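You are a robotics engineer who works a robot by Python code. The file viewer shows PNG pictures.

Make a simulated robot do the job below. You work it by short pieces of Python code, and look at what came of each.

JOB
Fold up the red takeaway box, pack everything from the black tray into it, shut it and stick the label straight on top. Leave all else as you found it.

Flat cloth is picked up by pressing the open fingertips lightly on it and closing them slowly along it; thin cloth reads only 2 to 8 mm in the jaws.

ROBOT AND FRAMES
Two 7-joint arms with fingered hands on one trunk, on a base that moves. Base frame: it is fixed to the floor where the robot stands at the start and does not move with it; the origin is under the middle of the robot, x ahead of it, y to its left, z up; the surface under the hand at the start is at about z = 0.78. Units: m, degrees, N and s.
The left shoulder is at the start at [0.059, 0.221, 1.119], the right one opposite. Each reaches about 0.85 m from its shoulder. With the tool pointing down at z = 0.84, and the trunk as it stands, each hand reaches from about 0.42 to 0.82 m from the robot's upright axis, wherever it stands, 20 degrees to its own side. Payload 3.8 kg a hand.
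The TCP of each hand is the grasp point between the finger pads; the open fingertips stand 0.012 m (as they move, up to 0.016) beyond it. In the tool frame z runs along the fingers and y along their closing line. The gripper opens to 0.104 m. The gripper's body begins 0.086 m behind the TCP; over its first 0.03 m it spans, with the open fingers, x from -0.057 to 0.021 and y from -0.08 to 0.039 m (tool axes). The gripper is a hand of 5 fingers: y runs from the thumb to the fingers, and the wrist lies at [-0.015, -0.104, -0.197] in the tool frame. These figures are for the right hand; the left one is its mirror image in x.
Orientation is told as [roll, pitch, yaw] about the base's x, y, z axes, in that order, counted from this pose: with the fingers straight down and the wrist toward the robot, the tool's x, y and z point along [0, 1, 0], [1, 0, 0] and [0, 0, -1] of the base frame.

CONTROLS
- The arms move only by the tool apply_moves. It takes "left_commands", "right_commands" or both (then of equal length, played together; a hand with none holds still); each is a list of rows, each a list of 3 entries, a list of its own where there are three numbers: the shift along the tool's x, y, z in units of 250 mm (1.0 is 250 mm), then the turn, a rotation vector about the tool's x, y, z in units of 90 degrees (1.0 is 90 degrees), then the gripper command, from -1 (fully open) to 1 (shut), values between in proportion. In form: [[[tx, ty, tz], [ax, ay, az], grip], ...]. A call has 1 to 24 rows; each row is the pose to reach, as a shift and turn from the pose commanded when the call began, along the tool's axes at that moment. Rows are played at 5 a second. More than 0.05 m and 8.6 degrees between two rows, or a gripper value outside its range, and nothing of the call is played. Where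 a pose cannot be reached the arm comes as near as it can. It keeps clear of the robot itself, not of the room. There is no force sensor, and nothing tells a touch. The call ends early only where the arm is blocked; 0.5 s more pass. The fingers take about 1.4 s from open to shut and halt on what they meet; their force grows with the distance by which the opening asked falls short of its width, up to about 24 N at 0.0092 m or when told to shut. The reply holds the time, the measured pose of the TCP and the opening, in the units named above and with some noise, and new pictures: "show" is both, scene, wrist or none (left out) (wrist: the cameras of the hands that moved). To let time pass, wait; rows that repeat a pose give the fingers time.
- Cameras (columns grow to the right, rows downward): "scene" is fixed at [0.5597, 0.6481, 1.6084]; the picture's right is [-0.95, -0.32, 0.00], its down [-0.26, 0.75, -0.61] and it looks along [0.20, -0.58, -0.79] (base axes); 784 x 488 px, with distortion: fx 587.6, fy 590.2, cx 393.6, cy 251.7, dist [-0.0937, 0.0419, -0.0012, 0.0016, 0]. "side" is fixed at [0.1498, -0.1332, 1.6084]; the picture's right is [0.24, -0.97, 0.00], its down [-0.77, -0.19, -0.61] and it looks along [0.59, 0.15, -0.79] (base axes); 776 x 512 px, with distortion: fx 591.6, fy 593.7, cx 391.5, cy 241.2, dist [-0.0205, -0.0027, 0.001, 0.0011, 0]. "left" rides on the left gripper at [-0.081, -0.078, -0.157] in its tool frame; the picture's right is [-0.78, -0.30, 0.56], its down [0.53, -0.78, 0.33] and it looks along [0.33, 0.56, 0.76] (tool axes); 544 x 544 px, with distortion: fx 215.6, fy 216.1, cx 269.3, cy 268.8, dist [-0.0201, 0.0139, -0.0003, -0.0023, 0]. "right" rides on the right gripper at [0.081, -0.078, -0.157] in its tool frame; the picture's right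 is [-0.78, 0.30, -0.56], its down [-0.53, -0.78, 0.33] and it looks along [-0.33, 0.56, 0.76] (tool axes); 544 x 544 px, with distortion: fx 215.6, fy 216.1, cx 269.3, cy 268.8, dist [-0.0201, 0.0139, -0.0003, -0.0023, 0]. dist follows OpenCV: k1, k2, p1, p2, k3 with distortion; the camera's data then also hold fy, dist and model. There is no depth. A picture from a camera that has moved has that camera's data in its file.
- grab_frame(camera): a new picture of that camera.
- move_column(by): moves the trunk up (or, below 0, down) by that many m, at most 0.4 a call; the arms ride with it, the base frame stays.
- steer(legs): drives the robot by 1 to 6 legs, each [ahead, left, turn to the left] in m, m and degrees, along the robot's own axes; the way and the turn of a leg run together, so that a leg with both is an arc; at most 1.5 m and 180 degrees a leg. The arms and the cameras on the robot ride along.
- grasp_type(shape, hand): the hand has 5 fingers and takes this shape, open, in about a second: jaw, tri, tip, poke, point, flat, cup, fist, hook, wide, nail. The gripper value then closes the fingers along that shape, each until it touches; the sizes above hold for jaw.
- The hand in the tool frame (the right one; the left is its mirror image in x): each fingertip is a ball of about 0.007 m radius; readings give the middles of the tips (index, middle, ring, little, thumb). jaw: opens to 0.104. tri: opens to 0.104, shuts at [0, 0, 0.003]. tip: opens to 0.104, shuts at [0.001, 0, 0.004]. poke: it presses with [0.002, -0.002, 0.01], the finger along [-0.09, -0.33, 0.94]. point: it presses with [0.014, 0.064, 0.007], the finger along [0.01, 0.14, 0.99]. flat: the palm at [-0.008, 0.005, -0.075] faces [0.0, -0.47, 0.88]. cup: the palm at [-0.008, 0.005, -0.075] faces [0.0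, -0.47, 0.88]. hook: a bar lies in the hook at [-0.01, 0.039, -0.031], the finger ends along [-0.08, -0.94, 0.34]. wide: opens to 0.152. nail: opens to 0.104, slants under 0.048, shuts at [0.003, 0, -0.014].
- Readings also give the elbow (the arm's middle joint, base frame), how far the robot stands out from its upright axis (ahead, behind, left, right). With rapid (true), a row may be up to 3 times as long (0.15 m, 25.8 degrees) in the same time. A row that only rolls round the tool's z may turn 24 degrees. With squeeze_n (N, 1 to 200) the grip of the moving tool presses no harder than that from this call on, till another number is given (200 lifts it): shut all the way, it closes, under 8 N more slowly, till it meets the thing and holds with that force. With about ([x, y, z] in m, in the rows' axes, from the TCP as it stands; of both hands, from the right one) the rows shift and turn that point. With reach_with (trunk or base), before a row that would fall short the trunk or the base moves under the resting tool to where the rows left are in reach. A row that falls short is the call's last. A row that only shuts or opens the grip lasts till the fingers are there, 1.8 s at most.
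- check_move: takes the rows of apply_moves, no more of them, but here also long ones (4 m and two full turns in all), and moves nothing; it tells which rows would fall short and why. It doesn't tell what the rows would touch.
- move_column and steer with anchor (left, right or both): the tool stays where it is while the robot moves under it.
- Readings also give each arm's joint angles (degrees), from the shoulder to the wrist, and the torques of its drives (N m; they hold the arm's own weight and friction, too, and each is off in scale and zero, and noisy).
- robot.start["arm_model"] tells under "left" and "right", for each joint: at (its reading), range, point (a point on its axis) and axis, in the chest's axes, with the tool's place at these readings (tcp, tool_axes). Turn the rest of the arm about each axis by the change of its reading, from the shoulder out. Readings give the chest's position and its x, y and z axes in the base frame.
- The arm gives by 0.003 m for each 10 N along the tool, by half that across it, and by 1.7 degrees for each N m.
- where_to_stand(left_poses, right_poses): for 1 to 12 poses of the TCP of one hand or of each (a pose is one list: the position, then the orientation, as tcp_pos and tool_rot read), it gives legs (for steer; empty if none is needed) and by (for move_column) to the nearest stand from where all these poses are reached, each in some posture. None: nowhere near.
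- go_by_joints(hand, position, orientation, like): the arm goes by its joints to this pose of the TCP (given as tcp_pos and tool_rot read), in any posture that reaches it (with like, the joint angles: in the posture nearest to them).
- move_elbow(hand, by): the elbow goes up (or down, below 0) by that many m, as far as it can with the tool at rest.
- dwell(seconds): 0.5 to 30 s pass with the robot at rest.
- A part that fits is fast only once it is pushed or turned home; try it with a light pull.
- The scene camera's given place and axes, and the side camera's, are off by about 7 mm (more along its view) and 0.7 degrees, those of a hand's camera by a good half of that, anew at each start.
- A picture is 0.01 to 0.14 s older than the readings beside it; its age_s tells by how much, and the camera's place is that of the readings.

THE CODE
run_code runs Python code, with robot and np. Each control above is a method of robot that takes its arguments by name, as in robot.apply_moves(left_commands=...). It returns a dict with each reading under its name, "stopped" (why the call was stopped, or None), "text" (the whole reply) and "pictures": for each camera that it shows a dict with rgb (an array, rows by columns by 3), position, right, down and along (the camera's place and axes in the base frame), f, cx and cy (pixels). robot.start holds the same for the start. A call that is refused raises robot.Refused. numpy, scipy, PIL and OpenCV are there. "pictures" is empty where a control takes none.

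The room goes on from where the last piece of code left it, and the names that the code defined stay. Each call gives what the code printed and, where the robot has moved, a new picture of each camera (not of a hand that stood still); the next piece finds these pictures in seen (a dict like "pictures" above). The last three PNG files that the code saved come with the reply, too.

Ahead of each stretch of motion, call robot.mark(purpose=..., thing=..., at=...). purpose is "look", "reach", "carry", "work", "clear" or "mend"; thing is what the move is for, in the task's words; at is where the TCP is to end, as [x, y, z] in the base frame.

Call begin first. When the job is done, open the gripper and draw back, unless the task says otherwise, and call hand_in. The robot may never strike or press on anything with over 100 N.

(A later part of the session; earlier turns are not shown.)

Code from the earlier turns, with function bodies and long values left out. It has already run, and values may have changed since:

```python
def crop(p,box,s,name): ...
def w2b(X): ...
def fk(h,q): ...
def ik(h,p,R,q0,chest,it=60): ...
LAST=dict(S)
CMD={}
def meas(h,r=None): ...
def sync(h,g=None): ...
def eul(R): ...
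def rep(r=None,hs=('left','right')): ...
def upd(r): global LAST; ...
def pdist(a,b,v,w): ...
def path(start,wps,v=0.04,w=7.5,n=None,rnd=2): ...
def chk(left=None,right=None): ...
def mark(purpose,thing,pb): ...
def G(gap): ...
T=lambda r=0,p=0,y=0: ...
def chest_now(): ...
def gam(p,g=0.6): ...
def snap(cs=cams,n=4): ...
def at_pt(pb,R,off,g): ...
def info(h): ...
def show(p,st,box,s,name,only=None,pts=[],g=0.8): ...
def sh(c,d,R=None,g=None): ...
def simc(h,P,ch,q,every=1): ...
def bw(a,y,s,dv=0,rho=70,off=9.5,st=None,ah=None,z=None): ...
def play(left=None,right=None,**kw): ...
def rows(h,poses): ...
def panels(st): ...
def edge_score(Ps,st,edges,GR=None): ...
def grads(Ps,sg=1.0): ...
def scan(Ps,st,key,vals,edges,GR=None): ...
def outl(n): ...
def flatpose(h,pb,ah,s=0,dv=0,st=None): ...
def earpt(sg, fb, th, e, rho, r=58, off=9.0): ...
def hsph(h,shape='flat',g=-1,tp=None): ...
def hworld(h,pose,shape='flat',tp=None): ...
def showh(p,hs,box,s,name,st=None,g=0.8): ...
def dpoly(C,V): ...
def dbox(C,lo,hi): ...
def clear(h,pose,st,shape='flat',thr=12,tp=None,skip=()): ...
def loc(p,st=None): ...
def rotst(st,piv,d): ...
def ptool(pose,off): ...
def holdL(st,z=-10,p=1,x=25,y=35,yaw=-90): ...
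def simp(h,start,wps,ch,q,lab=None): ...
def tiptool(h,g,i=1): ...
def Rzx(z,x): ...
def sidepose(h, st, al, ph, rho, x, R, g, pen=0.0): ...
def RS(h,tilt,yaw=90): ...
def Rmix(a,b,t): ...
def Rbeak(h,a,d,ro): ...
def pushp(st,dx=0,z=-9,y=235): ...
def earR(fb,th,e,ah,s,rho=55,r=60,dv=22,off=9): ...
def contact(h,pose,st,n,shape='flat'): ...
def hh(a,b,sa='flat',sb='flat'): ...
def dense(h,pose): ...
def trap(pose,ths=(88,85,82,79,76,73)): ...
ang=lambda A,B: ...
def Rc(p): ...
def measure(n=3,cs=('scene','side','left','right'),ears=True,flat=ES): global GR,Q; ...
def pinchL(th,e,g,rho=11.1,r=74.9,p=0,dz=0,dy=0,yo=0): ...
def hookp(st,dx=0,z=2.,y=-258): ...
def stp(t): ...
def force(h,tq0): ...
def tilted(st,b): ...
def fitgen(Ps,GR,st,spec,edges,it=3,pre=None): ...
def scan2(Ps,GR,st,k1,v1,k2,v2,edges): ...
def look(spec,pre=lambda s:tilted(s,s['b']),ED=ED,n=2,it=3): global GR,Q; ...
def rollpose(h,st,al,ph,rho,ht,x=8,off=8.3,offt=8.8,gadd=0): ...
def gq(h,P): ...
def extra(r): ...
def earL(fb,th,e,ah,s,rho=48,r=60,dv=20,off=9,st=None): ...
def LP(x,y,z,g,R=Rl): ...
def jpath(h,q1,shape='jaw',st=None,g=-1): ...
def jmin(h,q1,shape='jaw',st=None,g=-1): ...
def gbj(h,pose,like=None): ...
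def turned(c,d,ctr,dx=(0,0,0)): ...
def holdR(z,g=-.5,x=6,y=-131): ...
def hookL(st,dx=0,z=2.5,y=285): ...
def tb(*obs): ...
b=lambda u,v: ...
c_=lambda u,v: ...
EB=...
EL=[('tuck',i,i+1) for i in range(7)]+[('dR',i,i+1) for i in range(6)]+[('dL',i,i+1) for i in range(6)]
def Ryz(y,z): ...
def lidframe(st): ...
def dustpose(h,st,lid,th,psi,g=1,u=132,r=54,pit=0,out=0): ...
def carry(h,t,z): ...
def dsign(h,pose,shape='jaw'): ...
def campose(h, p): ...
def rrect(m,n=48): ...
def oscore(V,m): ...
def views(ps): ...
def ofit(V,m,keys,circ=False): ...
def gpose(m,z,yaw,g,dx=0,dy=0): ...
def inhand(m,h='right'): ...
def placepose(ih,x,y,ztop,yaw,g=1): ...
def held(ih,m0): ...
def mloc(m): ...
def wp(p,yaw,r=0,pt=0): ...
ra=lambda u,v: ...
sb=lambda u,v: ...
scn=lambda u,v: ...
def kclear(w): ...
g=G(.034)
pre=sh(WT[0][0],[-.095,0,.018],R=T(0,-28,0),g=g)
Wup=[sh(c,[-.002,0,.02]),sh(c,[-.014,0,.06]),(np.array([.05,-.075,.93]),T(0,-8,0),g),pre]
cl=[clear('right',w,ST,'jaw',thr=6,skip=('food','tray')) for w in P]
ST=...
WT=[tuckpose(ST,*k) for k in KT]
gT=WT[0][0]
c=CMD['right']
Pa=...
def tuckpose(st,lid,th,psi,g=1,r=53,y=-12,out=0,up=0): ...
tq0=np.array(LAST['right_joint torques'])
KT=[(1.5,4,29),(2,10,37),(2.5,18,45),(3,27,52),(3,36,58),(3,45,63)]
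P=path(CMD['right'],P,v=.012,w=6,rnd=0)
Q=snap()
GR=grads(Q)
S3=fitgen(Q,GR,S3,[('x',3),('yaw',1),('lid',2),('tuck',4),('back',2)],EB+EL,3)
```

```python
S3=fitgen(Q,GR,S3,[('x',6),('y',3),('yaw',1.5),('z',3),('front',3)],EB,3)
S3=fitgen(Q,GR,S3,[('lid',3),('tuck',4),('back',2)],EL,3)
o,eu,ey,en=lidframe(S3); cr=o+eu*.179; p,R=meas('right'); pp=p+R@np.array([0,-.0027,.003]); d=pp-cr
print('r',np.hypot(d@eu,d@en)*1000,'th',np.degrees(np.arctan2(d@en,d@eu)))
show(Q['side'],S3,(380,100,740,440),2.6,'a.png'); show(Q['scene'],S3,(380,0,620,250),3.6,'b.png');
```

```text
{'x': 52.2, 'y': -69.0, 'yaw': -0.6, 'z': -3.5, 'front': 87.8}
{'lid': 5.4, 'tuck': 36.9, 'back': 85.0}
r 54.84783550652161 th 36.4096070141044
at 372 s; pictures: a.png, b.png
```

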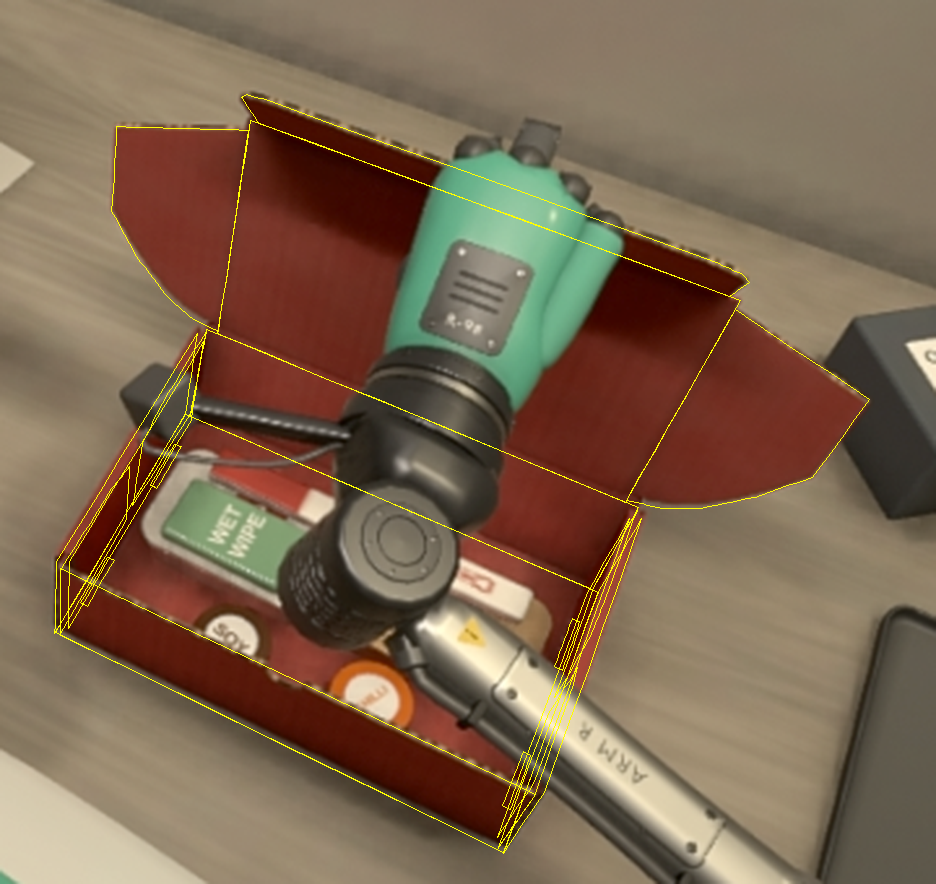

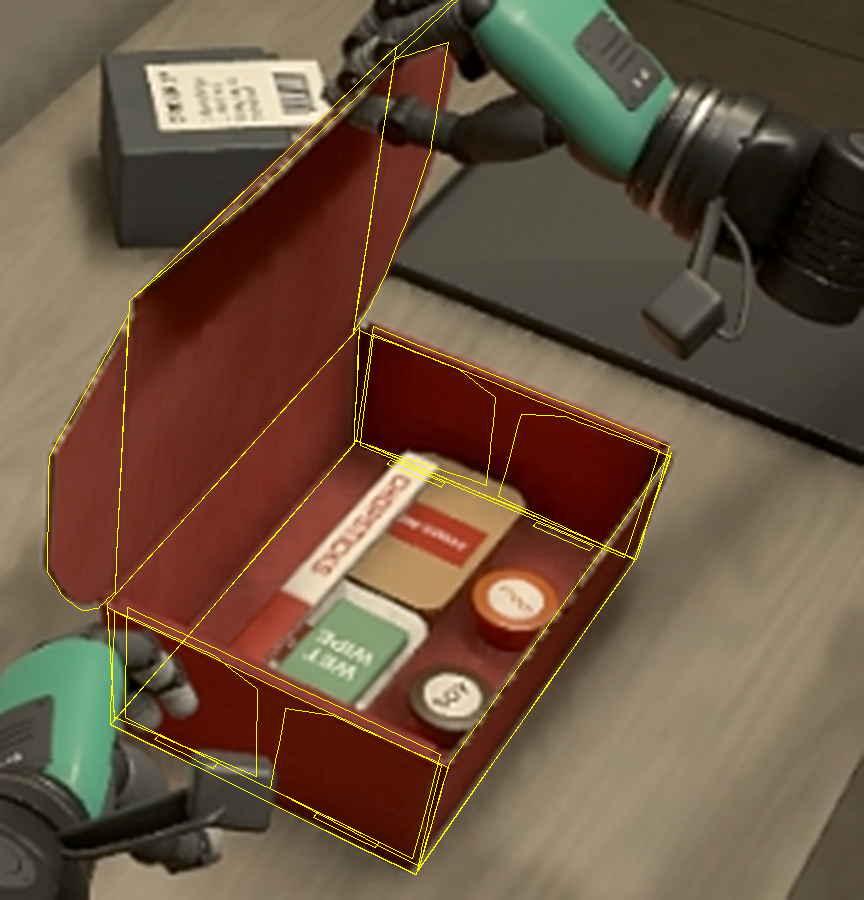

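```python
ST.update(x=53.5,y=-68,yaw=-0.6,z=0,back=85,front=85)
KT=[(6.5,48,66),(7,62,74),(7,78,81),(7,94,86),(6.5,106,89),(6,116,91)]
WT=[tuckpose(ST,*k,r=53.5,y=-11) for k in KT]
for w,s in WT: print(np.round(w[0]*1000),clear('right',w,s,'jaw',thr=20,skip=('tuck',)))
P=path(CMD['right'],[w for w,s in WT],v=.011,w=6,rnd=1); print(len(P))
play(right=P); info('right'); print(force('right',tq0))
Q=snap(); GR=grads(Q); S3=dict(ST,lid=6,tuck=115); scan2(Q,GR,S3,'lid',np.arange(-4,18,1.),'tuck',np.arange(90,130,2.),EL)
S3=fitgen(Q,GR,S3,[('x',5),('y',2),('yaw',1),('lid',3),('tuck',4),('back',2)],EB+EL,3)
show(Q['left'],S3,(180,40,420,340),3,'a.png'); show(Q['scene'],S3,(380,0,620,250),3.6,'b.png');
```

```text
[ 105.  -80. 1082.] {}
[  95.  -79. 1070.] {}
[  90.  -79. 1055.] {}
[  89.  -79. 1040.] {}
[  93.  -79. 1030.] {}
[  98.  -79. 1021.] {}
8
left p [ 31.1 201.7 941.4] rpy [-35.6 -17.7 -43.8] err [-1.6 -0.9  1.6] [ 0.1 -0.1  0. ] gap 0.0496 jaw q [47, 46, -9, 72, 108, -90, -32]
right p [  94.4  -77.3 1029. ] rpy [-178.2  -86.8  178.3] err [-3.4  2.1  7.5] [-0.1 -1.2  0.7] gap 0.0001 tri q [66, 22, -87, 95, -74, -82, 106]
right tips_tool [[10.2, 3.2, 4.1], [-9.6, 4.7, 2.7], [-25.2, -4.0, -65.4], [-36.9, -5.5, -69.6], [0.2, -9.0, 1.6]] 
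   tips [[98.3, -67.1, 1032.4], [96.8, -86.9, 1033.9], [29.3, -102.7, 1021.4], [25.2, -114.4, 1019.7], [96.5, -77.1, 1020.1]] 
   tq [7.23, -0.9, 2.63, 0.53, 1.26, 0.62, -0.1]
[ -4.1  -0.8 -14.7]
lid 6.0 tuck 108.0 contrast 1.98
{'x': 52.9, 'y': -68.1, 'yaw': -0.4, 'lid': 6.4, 'tuck': 107.7, 'back': 84.8}
at 374 s; pictures: scene, right, side, a.png, b.png
```

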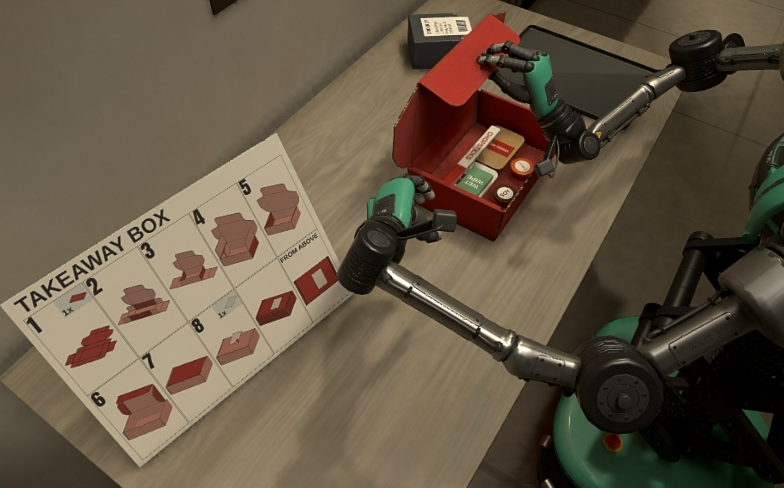

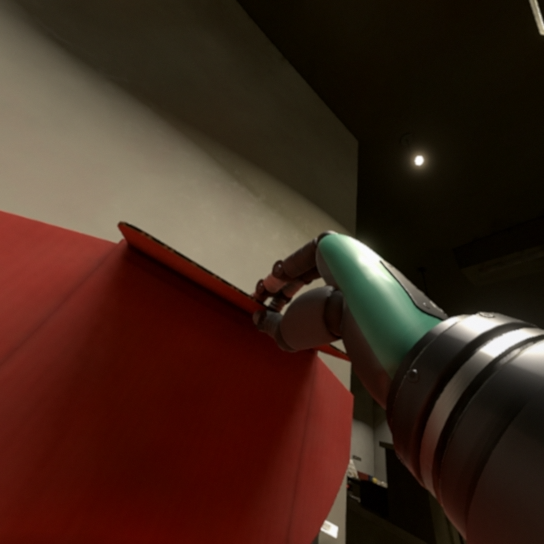

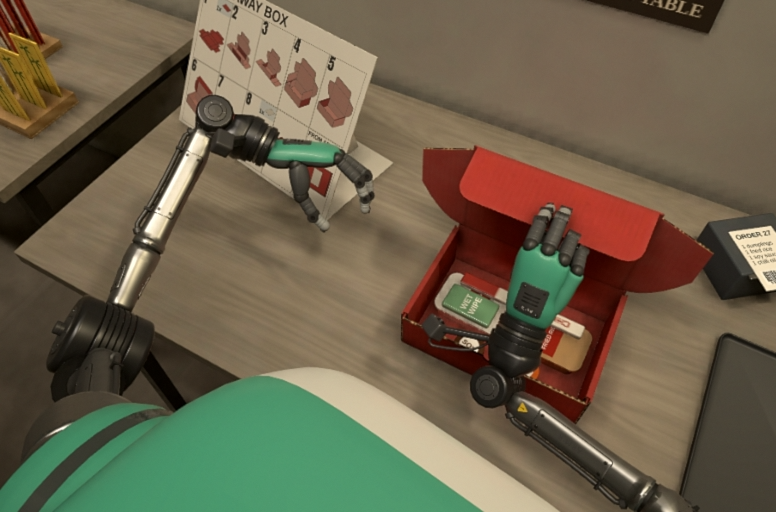

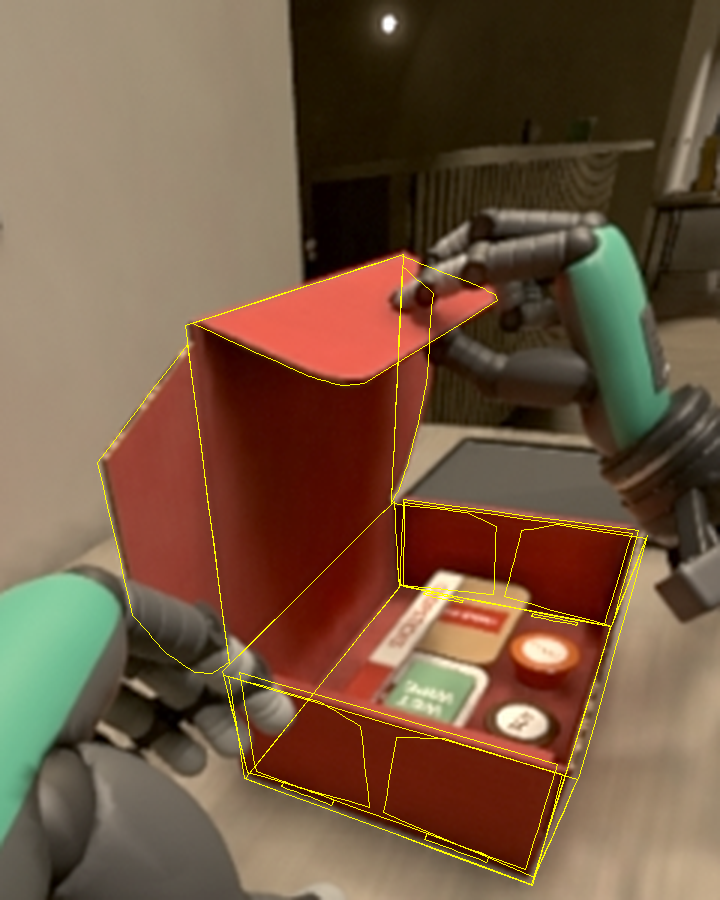

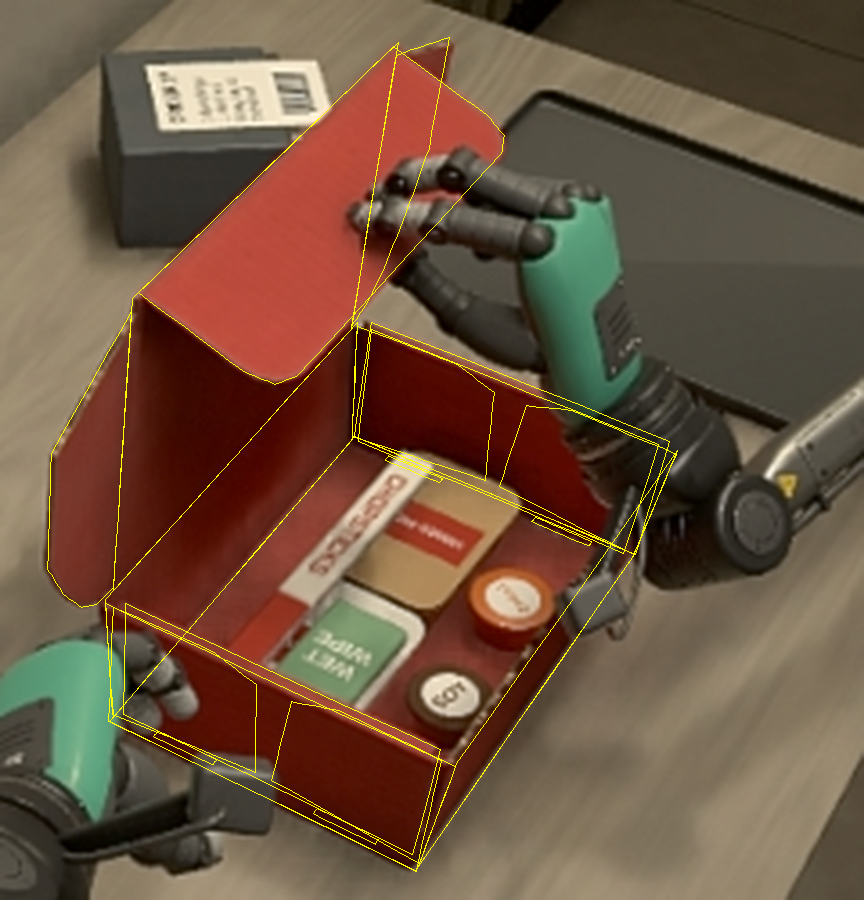

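```python
ST.update(x=53,y=-68,yaw=-0.5,back=84.9)
g=G(.05)
W=[tuckpose(ST,6,102,88,g=1,r=53.5,y=-11)[0],tuckpose(ST,6,92,85,g=g,r=53.5,y=-11)[0],tuckpose(ST,5,80,81,g=g,r=53.5,y=-11)[0],tuckpose(ST,4,70,77,g=g,r=54,y=-11)[0],tuckpose(ST,3,63,74,g=g,r=54,y=-11,out=8)[0],tuckpose(ST,3,60,72,g=g,r=54,y=-14,out=28)[0],tuckpose(ST,3,60,72,g=g,r=54,y=-25,out=55)[0]]
print([round(pdist(a,b,.05,8.6),2) for a,b in zip([CMD['right']]+W[:-1],W)])
mark('clear','tuck flap of the lid',W[-1][0]); play(right=W)
upd(robot.grasp_type(shape='tri',hand='left')); sync('left',-1)
Q=snap(); GR=grads(Q); S3=dict(ST,lid=3,tuck=55); scan2(Q,GR,S3,'lid',np.arange(-4,12,1.),'tuck',np.arange(36,80,2.),EL)
ST=fitgen(Q,GR,S3,[('x',5),('y',2),('yaw',1),('front',3),('lid',3),('tuck',4),('back',2),('dL',4),('dR',4)],EB+EL,3)
show(Q['side'],ST,(380,80,740,440),2.6,'a.png'); show(Q['scene'],ST,(380,0,620,250),3.6,'b.png');
```

```text
[np.float64(0.36), np.float64(0.35), np.float64(0.58), np.float64(0.58), np.float64(0.47), np.float64(0.4), np.float64(0.58)]
left p [ 33.9 202.  938.5] rpy [-35.9 -17.6 -43.8] err [ 1.2 -0.6 -1.3] [-0.1  0.2 -0.1] gap 0.0496 jaw q [47, 46, -10, 72, 108, -90, -33]
right p [  59.9  -90.9 1096.1] rpy [ -0.6 -70.    0.3] err [1.4 2.1 1.9] [-0.2 -0.1  0.2] gap 0.0504 tri q [70, 28, -73, 121, -38, -83, 77]
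lid 1.0 tuck 56.0 contrast 1.81
{'x': 53.8, 'y': -68.5, 'yaw': -0.5, 'front': 87.5, 'lid': 0.8, 'tuck': 57.3, 'back': 84.9, 'dL': 6.1, 'dR': 0.2}
at 377 s; pictures: scene, right, left, side, a.png, b.png
```

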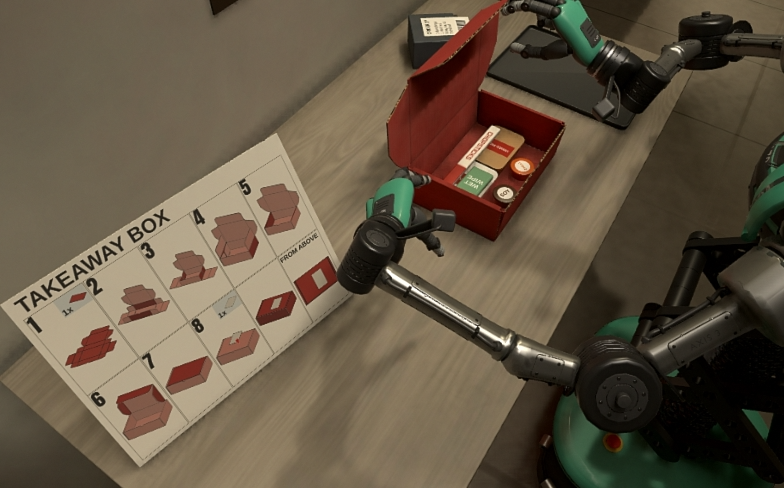

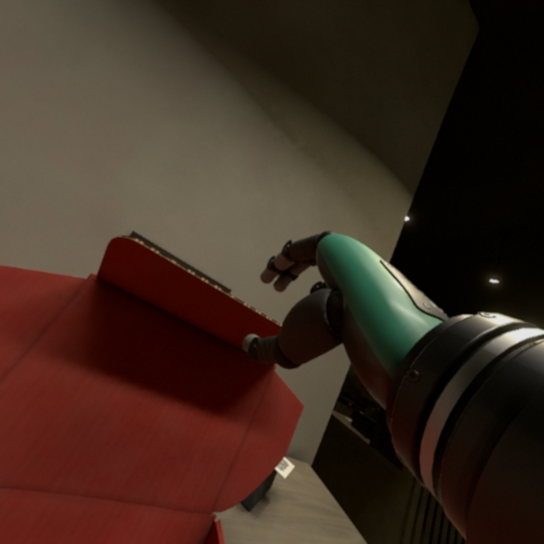

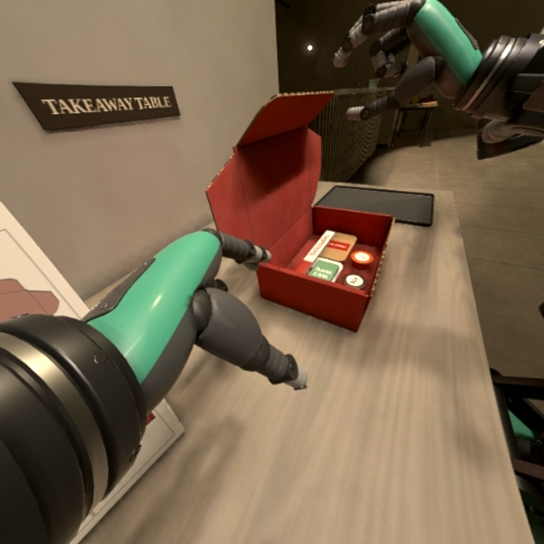

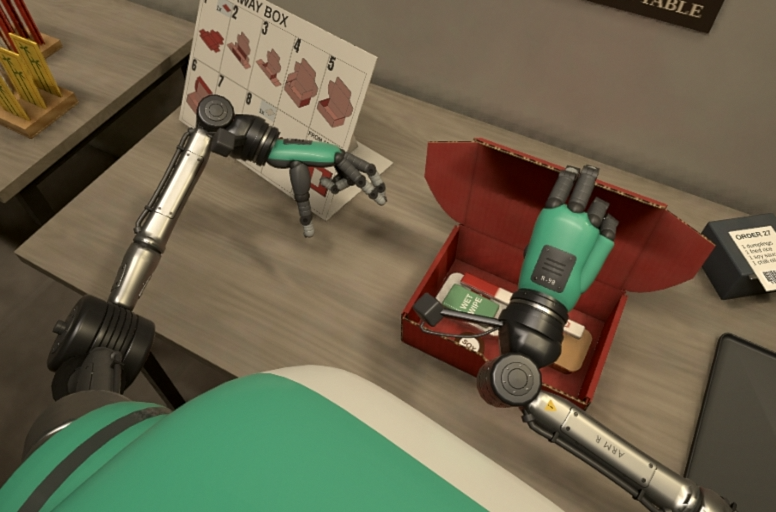

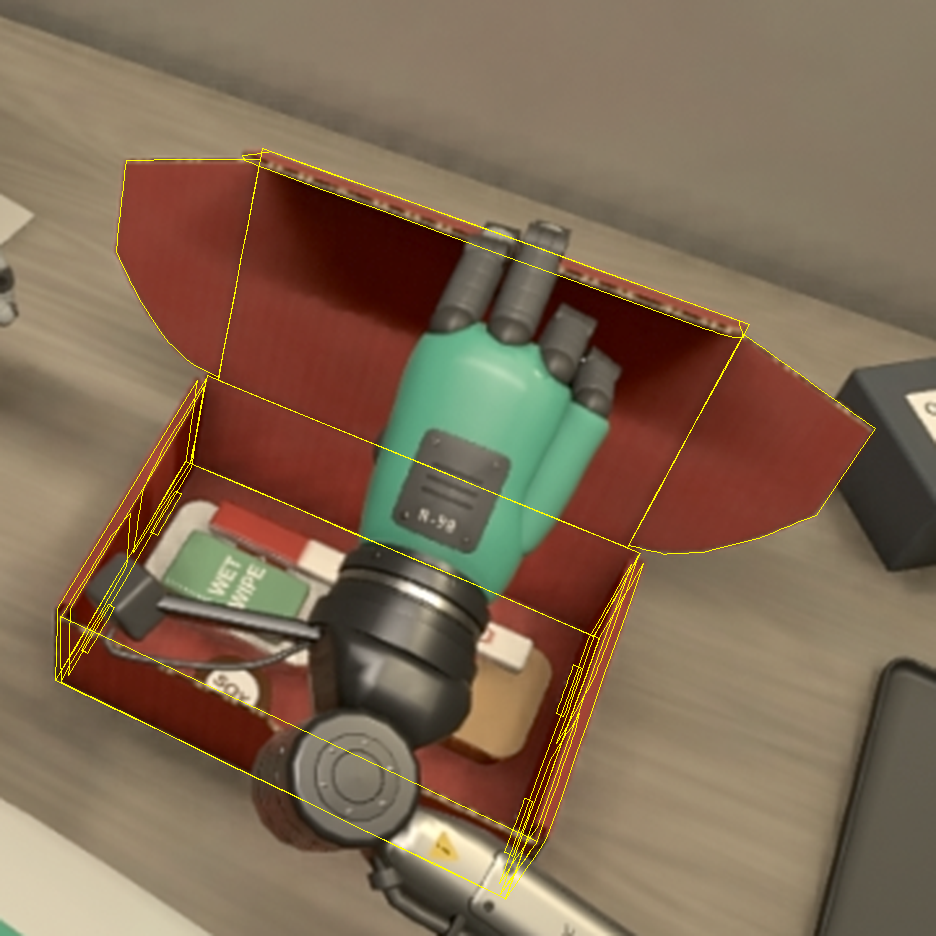

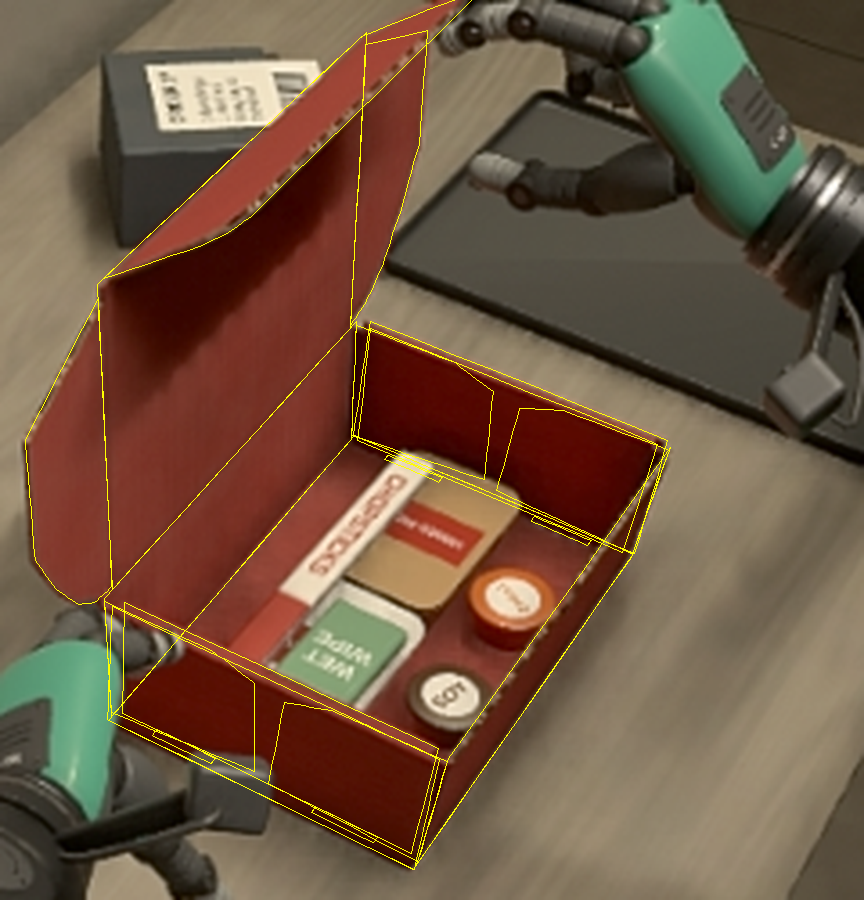

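```python
def dustpose(h,st,lid,th,psi,g=1,u=130,r=52,pit=0,out=0,back=None):
    sg=1 if h=='left' else -1; s=dict(st,lid=lid,dL=th,dR=th)
    if back is not None: s['back']=back
    o,eu,ey,en=lidframe(s); t=np.radians(th); p=np.radians(psi); q=np.radians(pit)
    P=o+(eu*u+sg*ey*127+r*(sg*ey*np.cos(t)+en*np.sin(t)))/1000
    z=-(sg*ey*np.cos(p)+en*np.sin(p)); y=-en*np.cos(p)+sg*ey*np.sin(p); z=z*np.cos(q)-eu*np.sin(q)
    return at_pt(P-z*out/1000,Ryz(y,z),[0,-.0027,.003],g),s
g=G(.05)
TH0={'left':ST['dL'],'right':ST['dR']}
GP={h:dustpose(h,ST,ST['lid'],TH0[h],18,g=g,pit=10)[0] for h in ('left','right')}
PRE={h:dustpose(h,ST,ST['lid'],TH0[h],14,g=g,pit=10,out=48)[0] for h in ('left','right')}
cR=CMD['right']; cL=CMD['left']
WR_=[(np.array([.05,-.22,1.08]),Rmix(cR[1],PRE['right'][1],.4),g),(np.array([.10,-.32,1.03]),Rmix(cR[1],PRE['right'][1],.8),g),PRE['right'],GP['right']]
WL_=[(np.array([.10,.19,.985]),Rmix(cL[1],PRE['left'][1],.65),g),PRE['left'],GP['left']]
PR=path(cR,WR_,v=.035,w=8); PL=path(cL,WL_,n=len(PR),v=.035,w=8); print(len(PR))
print([clear('right',w,ST,'jaw',thr=12) for w in PR]); print([(clear('left',w,ST,'jaw',thr=12),dsign('left',w)[1]) for w in PL])
KD=[(85,1,14,38,10),(85,1,30,50,10),(85.5,1,50,59,11),(86,1,72,65,13),(86.5,1,96,70,15),(89,10,96,70,25),(90,25,95,70,36),(90,42,94,70,48)]
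WD={h:[dustpose(h,ST,l,t,p,pit=pt,back=b) for b,l,t,p,pt in KD] for h in ('left','right')}
for i in range(len(KD)): print(KD[i],[(np.round(WD[h][i][0][0]*1000).tolist(),clear(h,*WD[h][i],'jaw',thr=12,skip=('dL','dR'))) for h in ('left','right')],hh(WD['left'][i][0],WD['right'][i][0],'jaw','jaw'))
simp('right',cR,WR_+[w for w,s in WD['right']],chest_now(),LAST['right_joint angles']); simp('left',cL,WL_+[w for w,s in WD['left']],chest_now(),LAST['left_joint angles'])
r=chk(PL[1::2]+[w for w,s in WD['left']],PR[1::2]+[w for w,s in WD['right']])
```

```text
14
[{}, {}, {}, {}, {}, {}, {}, {}, {}, {}, {}, {}, {}, {}]
[({}, 98), ({}, 91), ({}, 85), ({}, 79), ({}, 74), ({}, 69), ({}, 66), ({}, 63), ({}, 60), ({}, 59), ({}, 59), ({}, 62), ({}, 70), ({}, 84)]
(85, 1, 14, 38, 10) [([151.0, 112.0, 995.0], {}), ([147.0, -251.0, 995.0], {})] 333
(85, 1, 30, 50, 10) [([136.0, 107.0, 996.0], {}), ([133.0, -245.0, 996.0], {})] 321
(85.5, 1, 50, 59, 11) [([120.0, 95.0, 997.0], {}), ([117.0, -233.0, 997.0], {})] 262
(86, 1, 72, 65, 13) [([108.0, 78.0, 997.0], {}), ([105.0, -216.0, 997.0], {})] 180
(86.5, 1, 96, 70, 15) [([103.0, 56.0, 997.0], {}), ([101.0, -194.0, 997.0], {})] 98
(89, 10, 96, 70, 25) [([74.0, 56.0, 986.0], {}), ([72.0, -194.0, 986.0], {})] 91
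(90, 25, 95, 70, 36) [([42.0, 57.0, 961.0], {}), ([40.0, -194.0, 961.0], {})] 81
(90, 42, 94, 70, 48) [([18.0, 58.0, 927.0], {}), ([16.0, -195.0, 927.0], {})] 66
  r 0 [  50 -220 1080] [ 57  63 -49 136   0 -57 105] e0.0/0.0 elb [-0.32 -0.56  1.03] wr [-0.16 -0.29  1.11]
  r 1 [ 100 -320 1030] [ 70  79 -65 110  68  -9  84] e0.2/0.2 elb [-0.37 -0.59  1.09] wr [-0.07 -0.45  1.07]
  r 2 [ 151 -298 1003] [ 63  62 -55  89 127 -20  32] e0.0/0.1 elb [-0.31 -0.56  1.04] wr [ 0.   -0.46  1.03]
  r 3 [ 162 -252  994] [ 80  61 -80  93 108  -5  58] e0.1/0.1 elb [-0.29 -0.55  1.07] wr [ 0.   -0.41  1.03]
  r 4 [ 147 -251  995] [ 130   50 -144  110  161   37   37] e2.8/2.8 elb [-0.26 -0.53  1.2 ] wr [-0.05 -0.34  1.03]
  r 5 [ 133 -245  996] [ 127   49 -144  115  161   54   38] e30.8/30.8 elb [-0.25 -0.52  1.19] wr [-0.08 -0.32  1.  ]
  r 6 [ 117 -233  997] [ 21   1 -13 120 158  57 -77] e0.0/14.0 elb [-0.36 -0.31  0.84] wr [-0.1  -0.24  1.03]
  r 7 [ 105 -216  997] [ 20  -5 -18 120 145  62 -73] e0.0/0.0 elb [-0.37 -0.28  0.84] wr [-0.11 -0.2   1.04]
  r 8 [ 101 -194  997] [ 21 -10 -22 117 133  66 -70] e0.0/0.0 elb [-0.36 -0.25  0.85] wr [-0.12 -0.16  1.04]
  r 9 [  72 -194  986] [ 15  -7 -26 122 128  64 -67] e0.0/0.0 elb [-0.4  -0.27  0.84] wr [-0.15 -0.16  1.02]
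  r 10 [  40 -194  961] [  6  -2 -30 124 115  58 -56] e0.0/0.0 elb [-0.44 -0.29  0.83] wr [-0.18 -0.15  0.97]
  r 11 [  16 -195  927] [  0   3 -33 120  99  56 -38] e0.0/0.0 elb [-0.47 -0.31  0.83] wr [-0.2  -0.14  0.91]
  l 0 [100 190 985] [ 40  44  -4  77 108 -66   6] e0.0/0.0 elb [-0.31  0.33  0.95] wr [0.   0.38 1.03]
  l 1 [ 150  159 1004] [ 39  43 -10  85  97 -46  37] e0.0/0.0 elb [-0.31  0.33  0.95] wr [0.   0.33 1.03]
  l 2 [160 113 995] [ 39  42 -16  90  86 -37  49] e0.0/0.0 elb [-0.31  0.32  0.94] wr [0.   0.27 1.03]
  l 3 [151 112 995] [ 29  37 -11 108  33 -38  95] e0.0/0.2 elb [-0.34  0.3   0.91] wr [-0.05  0.2   1.03]
  l 4 [136 107 996] [ 24  25  -9 116   7 -49 105] e0.0/0.0 elb [-0.35  0.25  0.87] wr [-0.08  0.16  1.03]
  l 5 [120  95 997] [ 22  17 -12 121 -11 -57 111] e0.0/0.0 elb [-0.36  0.21  0.85] wr [-0.1   0.11  1.03]
  l 6 [108  78 997] [ 22  11 -16 123 -24 -65 113] e0.0/0.0 elb [-0.36  0.18  0.85] wr [-0.11  0.07  1.04]
  l 7 [103  56 997] [ 24   6 -21 121 -34 -71 115] e0.0/0.0 elb [-0.35  0.15  0.85] wr [-0.11  0.03  1.04]
  l 8 [ 74  56 986] [ 18   9 -24 126 -40 -69 118] e0.0/0.0 elb [-0.38  0.16  0.84] wr [-0.14  0.02  1.02]
  l 9 [ 42  57 961] [  8  13 -27 128 -53 -62 128] e0.0/0.0 elb [-0.43  0.18  0.83] wr [-0.18  0.02  0.97]
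  l 10 [ 18  58 927] [  1  15 -30 124 -71 -59 143] e0.0/0.0 elb [-0.46  0.19  0.84] wr [-0.2   0.01  0.91]
every row is in reach
left fingertips at the last pose, as now bent (base frame): [[0.665, -0.026, 0.949], [0.667, -0.02, 0.934], [0.585, -0.044, 0.91], [0.581, -0.04, 0.899], [0.608, -0.121, 0.915]]
right fingertips at the last pose, as now bent (base frame): [[0.576, -0.344, 0.943], [0.574, -0.349, 0.926], [0.513, -0.312, 0.909], [0.505, -0.312, 0.899], [0.574, -0.282, 0.919]]
at 377 s; pictures: scene, side
```

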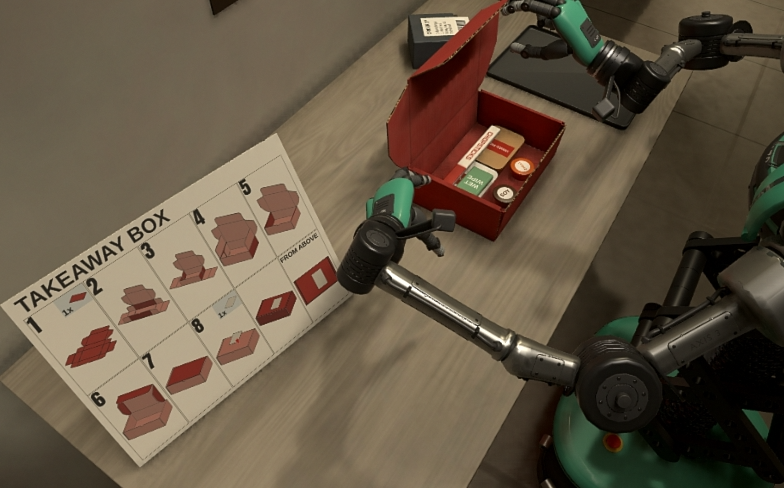

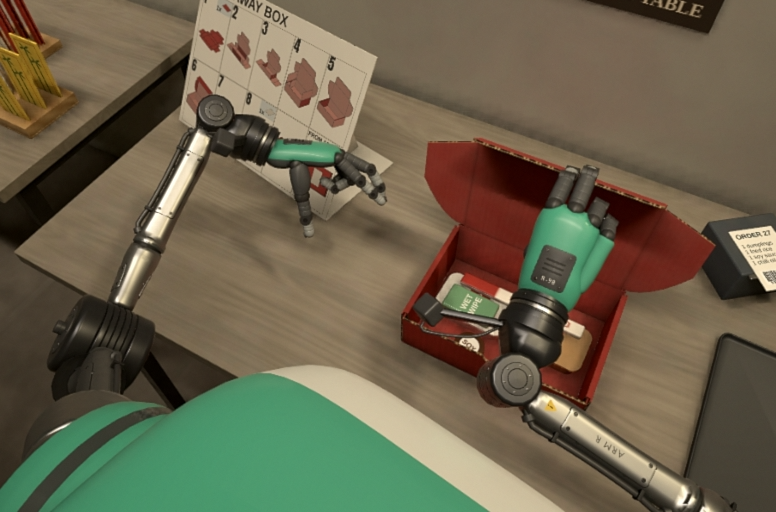

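```python
PRE2=dustpose('right',ST,ST['lid'],0,16,g=g,pit=10,out=75)[0]; PRE2=sh(PRE2,[-.005,0,0])
qR,e,_=ik('right',PRE2[0],PRE2[1],[38,36,-10,92,95,-48,38],chest_now()); print(np.round(qR),e)
q0=np.array(LAST['right_joint angles']); cp,cR_=chest_now()
for t in np.linspace(0,1,11):
    tt,Rt,pts,axs=fk('right',q0+(qR-q0)*t); w=(cR_@tt+cp,cR_@Rt,g); print(np.round(w[0]*1000),clear('right',w,ST,'jaw',thr=35))
simp('right',PRE2,[GP['right']]+[w for w,s in WD['right']],chest_now(),qR)
```

```text
[ 35.  42.  -8.  93.  88. -43.  47.] 6.427328183417541e-05
[  59.  -92. 1096.] {}
[  90. -112. 1055.] {'tuck': 'middle -8'}
[ 110. -132. 1015.] {'lid': 'middle 22', 'tuck': 'middle -10'}
[ 120. -150.  980.] {'lid': 'middle 4', 'tuck': 'middle 5', 'dR': 'ring 14'}
[ 125. -165.  954.] {'lid': 'middle -8', 'tuck': 'index 25', 'dR': 'ring -4'}
[ 125. -180.  938.] {'lid': 'index -10', 'dR': 'middle -10'}
[ 125. -195.  933.] {'lid': 'index -8', 'dR': 'ring -10'}
[ 126. -215.  939.] {'lid': 'index 9', 'dR': 'middle -9'}
[ 129. -241.  956.] {'dR': 'ring -5'}
[ 133. -277.  979.] {'dR': 'index 3'}
[ 137. -323. 1009.] {}
  r 0 [ 162 -252  994] [ 40  36 -18  93  73 -37  59] e0.0/0.0 elb [-0.3  -0.48  0.93] wr [ 0.   -0.41  1.03]
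  r 1 [ 147 -251  995] [ 29  26 -12 110  22 -43  95] e0.0/0.1 elb [-0.33 -0.44  0.88] wr [-0.06 -0.34  1.03]
  r 2 [ 133 -245  996] [ 25  15 -12 117  -2 -52 104] e0.0/0.0 elb [-0.35 -0.38  0.86] wr [-0.08 -0.29  1.03]
  r 3 [ 117 -233  997] [ 23   7 -16 120 -21 -59 109] e0.0/0.0 elb [-0.36 -0.34  0.84] wr [-0.1  -0.24  1.03]
  r 4 [ 105 -216  997] [ 23   2 -21 120 -34 -65 112] e0.0/0.0 elb [-0.36 -0.31  0.84] wr [-0.11 -0.2   1.04]
  r 5 [ 101 -194  997] [ 24  -3 -25 117 -44 -71 115] e0.0/0.0 elb [-0.35 -0.28  0.85] wr [-0.12 -0.16  1.04]
  r 6 [  72 -194  986] [ 18   0 -29 122 -50 -69 117] e0.0/0.0 elb [-0.38 -0.3   0.84] wr [-0.15 -0.16  1.02]
  r 7 [  40 -194  961] [ 10   5 -33 124 -62 -64 128] e0.0/0.0 elb [-0.42 -0.32  0.83] wr [-0.18 -0.15  0.97]
  r 8 [  16 -195  927] [  4   9 -36 120 -77 -63 143] e0.0/0.0 elb [-0.45 -0.34  0.83] wr [-0.2  -0.14  0.91]
at 377 s; pictures: none, as the robot has not moved
```

```python
def elbow_to(h,pose,q,dz,ch):
    q=np.array(q,float); q,e,pts=ik(h,pose[0],pose[1],q,ch); z0=pts[3][2]
    for k in range(200):
        t,Rt,p_,axs=fk(h,q); J=np.r_[np.cross(axs,t-p_).T,axs.T]; n=np.linalg.svd(J)[2][-1]
        best=None
        for s in (1,-1):
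            q2,e2,pt2=ik(h,pose[0],pose[1],q+s*2*n,ch)
            if best is None or abs(pt2[3][2]-z0-dz)<best[0]: best=(abs(pt2[3][2]-z0-dz),q2,pt2)
        q=best[1]
        if best[0]<.003: break
    return q,best[2][3]
print(w2b(np.array(LAST['right_elbow'])),w2b(np.array(LAST['left_elbow'])))
for dz in (-.08,-.13):
    q,el=elbow_to('right',CMD['right'],LAST['right_joint angles'],dz,chest_now()); print(dz,np.round(q),np.round(el,2))
    simp('right',CMD['right'],WR_+[w for w,s in WD['right']][:5],chest_now(),q)
```

```text
[-0.21297686 -0.42258549  0.9954    ] [-0.30005279  0.33587107  0.9778    ]
-0.08 [ 49.  19. -56. 121. -48. -70.  63.] [-0.26 -0.38  0.91]
  r 0 [  50 -220 1080] [ 33  43 -22 136   2 -57  77] e0.0/0.0 elb [-0.34 -0.5   0.93] wr [-0.16 -0.29  1.11]
  r 1 [ 100 -320 1030] [ 30  64 -16 110  73 -25  64] e0.1/0.1 elb [-0.37 -0.57  1.  ] wr [-0.07 -0.45  1.07]
  r 2 [ 151 -298 1003] [ 43  48 -23  89  97 -35  45] e0.0/0.0 elb [-0.31 -0.52  0.97] wr [ 0.   -0.46  1.03]
  r 3 [ 162 -252  994] [ 46  46 -31  93  79 -28  63] e0.0/0.0 elb [-0.3  -0.51  0.96] wr [ 0.   -0.41  1.03]
  r 4 [ 147 -251  995] [ 32  35 -19 110  20 -40 107] e0.1/0.1 elb [-0.33 -0.47  0.91] wr [-0.06 -0.34  1.03]
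  r 5 [ 133 -245  996] [ 28  24 -18 117  -3 -53 115] e0.0/0.0 elb [-0.34 -0.43  0.87] wr [-0.08 -0.29  1.03]
  r 6 [ 117 -233  997] [ 26  17 -22 120 -19 -62 119] e0.0/0.0 elb [-0.34 -0.39  0.86] wr [-0.1  -0.24  1.03]
  r 7 [ 105 -216  997] [ 27  12 -26 120 -30 -70 121] e0.0/0.0 elb [-0.34 -0.36  0.85] wr [-0.11 -0.2   1.04]
  r 8 [ 101 -194  997] [ 29   6 -31 117 -39 -77 123] e0.0/0.0 elb [-0.33 -0.33  0.86] wr [-0.12 -0.16  1.04]
-0.13 [ 34.   6. -44. 121. -54. -57.  51.] [-0.31 -0.32  0.86]
  r 0 [  50 -220 1080] [ 25  21 -12 136   4 -59  53] e0.0/0.0 elb [-0.35 -0.41  0.86] wr [-0.16 -0.29  1.11]
  r 1 [ 100 -320 1030] [ 27  30   7 110  62 -54  45] e0.0/0.0 elb [-0.35 -0.46  0.89] wr [-0.07 -0.45  1.07]
  r 2 [ 151 -298 1003] [ 38  24   2  89  74 -57  42] e0.0/0.0 elb [-0.3  -0.43  0.9 ] wr [ 0.   -0.46  1.03]
  r 3 [ 162 -252  994] [ 37  20  -2  93  63 -50  51] e0.0/0.0 elb [-0.3  -0.41  0.89] wr [ 0.   -0.41  1.03]
  r 4 [ 147 -251  995] [ 27  11  -2 110  23 -49  78] e0.0/0.0 elb [-0.33 -0.37  0.86] wr [-0.06 -0.34  1.03]
  r 5 [ 133 -245  996] [ 23   0  -4 117  -2 -52  87] e0.0/0.0 elb [-0.35 -0.31  0.84] wr [-0.08 -0.29  1.03]
  r 6 [ 117 -233  997] [ 19  -9  -8 120 -22 -54  93] e0.0/0.0 elb [-0.37 -0.26  0.84] wr [-0.1  -0.24  1.03]
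  r 7 [ 105 -216  997] [ 17 -15 -13 120 -38 -56  97] e0.0/0.0 elb [-0.38 -0.23  0.85] wr [-0.11 -0.2   1.04]
  r 8 [ 101 -194  997] [ 18 -20 -18 117 -51 -59 103] e0.0/0.0 elb [-0.38 -0.2   0.86] wr [-0.12 -0.16  1.04]
at 377 s; pictures: none, as the robot has not moved
```

```python
mark('reach','dust flaps of the lid',GP['right'][0])
upd(robot.move_elbow(hand='right',by=-0.09)); rep()
PL=gq('left',PL)
play(PL,PR); info('left'); info('right')
Q=snap(); GR=grads(Q)
ST=fitgen(Q,GR,ST,[('x',2),('y',2),('yaw',.6),('front',3),('lid',2),('tuck',3),('back',1),('dL',4),('dR',4)],EB+EL,3)
show(Q['side'],ST,(380,80,776,440),2.4,'a.png'); show(Q['left'],ST,(120,120,400,400),3,'b.png'); show(Q['right'],ST,(144,120,424,400),3,'c.png');
```

```text
left p [ 33.7 202.1 938.9] rpy [-35.8 -17.7 -43.8] err [ 0.1  0.1 -0.1] [0. 0. 0.] gap 0.098 tri q [47, 46, -9, 72, 108, -90, -32]
right p [  59.6  -90.9 1096.6] rpy [ -0.6 -69.9   0.3] err [1.2 2.2 2.4] [-0.2  0.   0.2] gap 0.0504 tri q [47, 17, -54, 121, -48, -68, 60]
left p [156.5 113.2 997.7] rpy [-78.4   4.4  17.7] err [-3.3  0.3  3.1] [0.2 0.3 0.1] gap 0.0497 tri q [39, 42, -16, 92, 84, -38, 51]
right p [ 162.6 -249.6  997.8] rpy [ 78.5   4.2 -18.3] err [0.6 2.5 3.6] [-0.1  0.1  0.3] gap 0.0504 tri q [43, 40, -22, 93, 75, -34, 61]
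left tips_tool [[-8.1, 32.3, 4.4], [9.1, 31.8, 3.7], [24.9, -6.9, -55.4], [35.9, -8.3, -61.3], [0.2, -33.4, 3.6]] 
   tips [[189.5, 117.5, 1002.3], [186.6, 120.9, 985.6], [131.0, 167.3, 985.0], [126.5, 174.2, 975.6], [125.8, 99.7, 999.3]] 
   tq [11.95, 5.76, 6.6, 4.54, 0.42, 0.86, -0.1]
right tips_tool [[9.4, 31.7, 4.5], [-8.9, 32.8, 4.2], [-25.7, -7.3, -54.6], [-36.1, -9.1, -61.1], [0.0, -32.1, 2.7]] 
   tips [[195.2, -253.8, 1003.8], [193.7, -257.5, 985.9], [136.3, -302.7, 984.1], [131.3, -309.9, 975.3], [133.0, -237.1, 999.6]] 
   tq [12.88, 4.05, 6.16, 4.78, 0.1, 0.92, -0.01]
{'x': 55.0, 'y': -68.2, 'yaw': -0.4, 'front': 84.2, 'lid': 0.6, 'tuck': 55.9, 'back': 85.2, 'dL': 5.2, 'dR': 1.3}
at 381 s; pictures: scene, right, left, side, a.png, b.png, c.png
```

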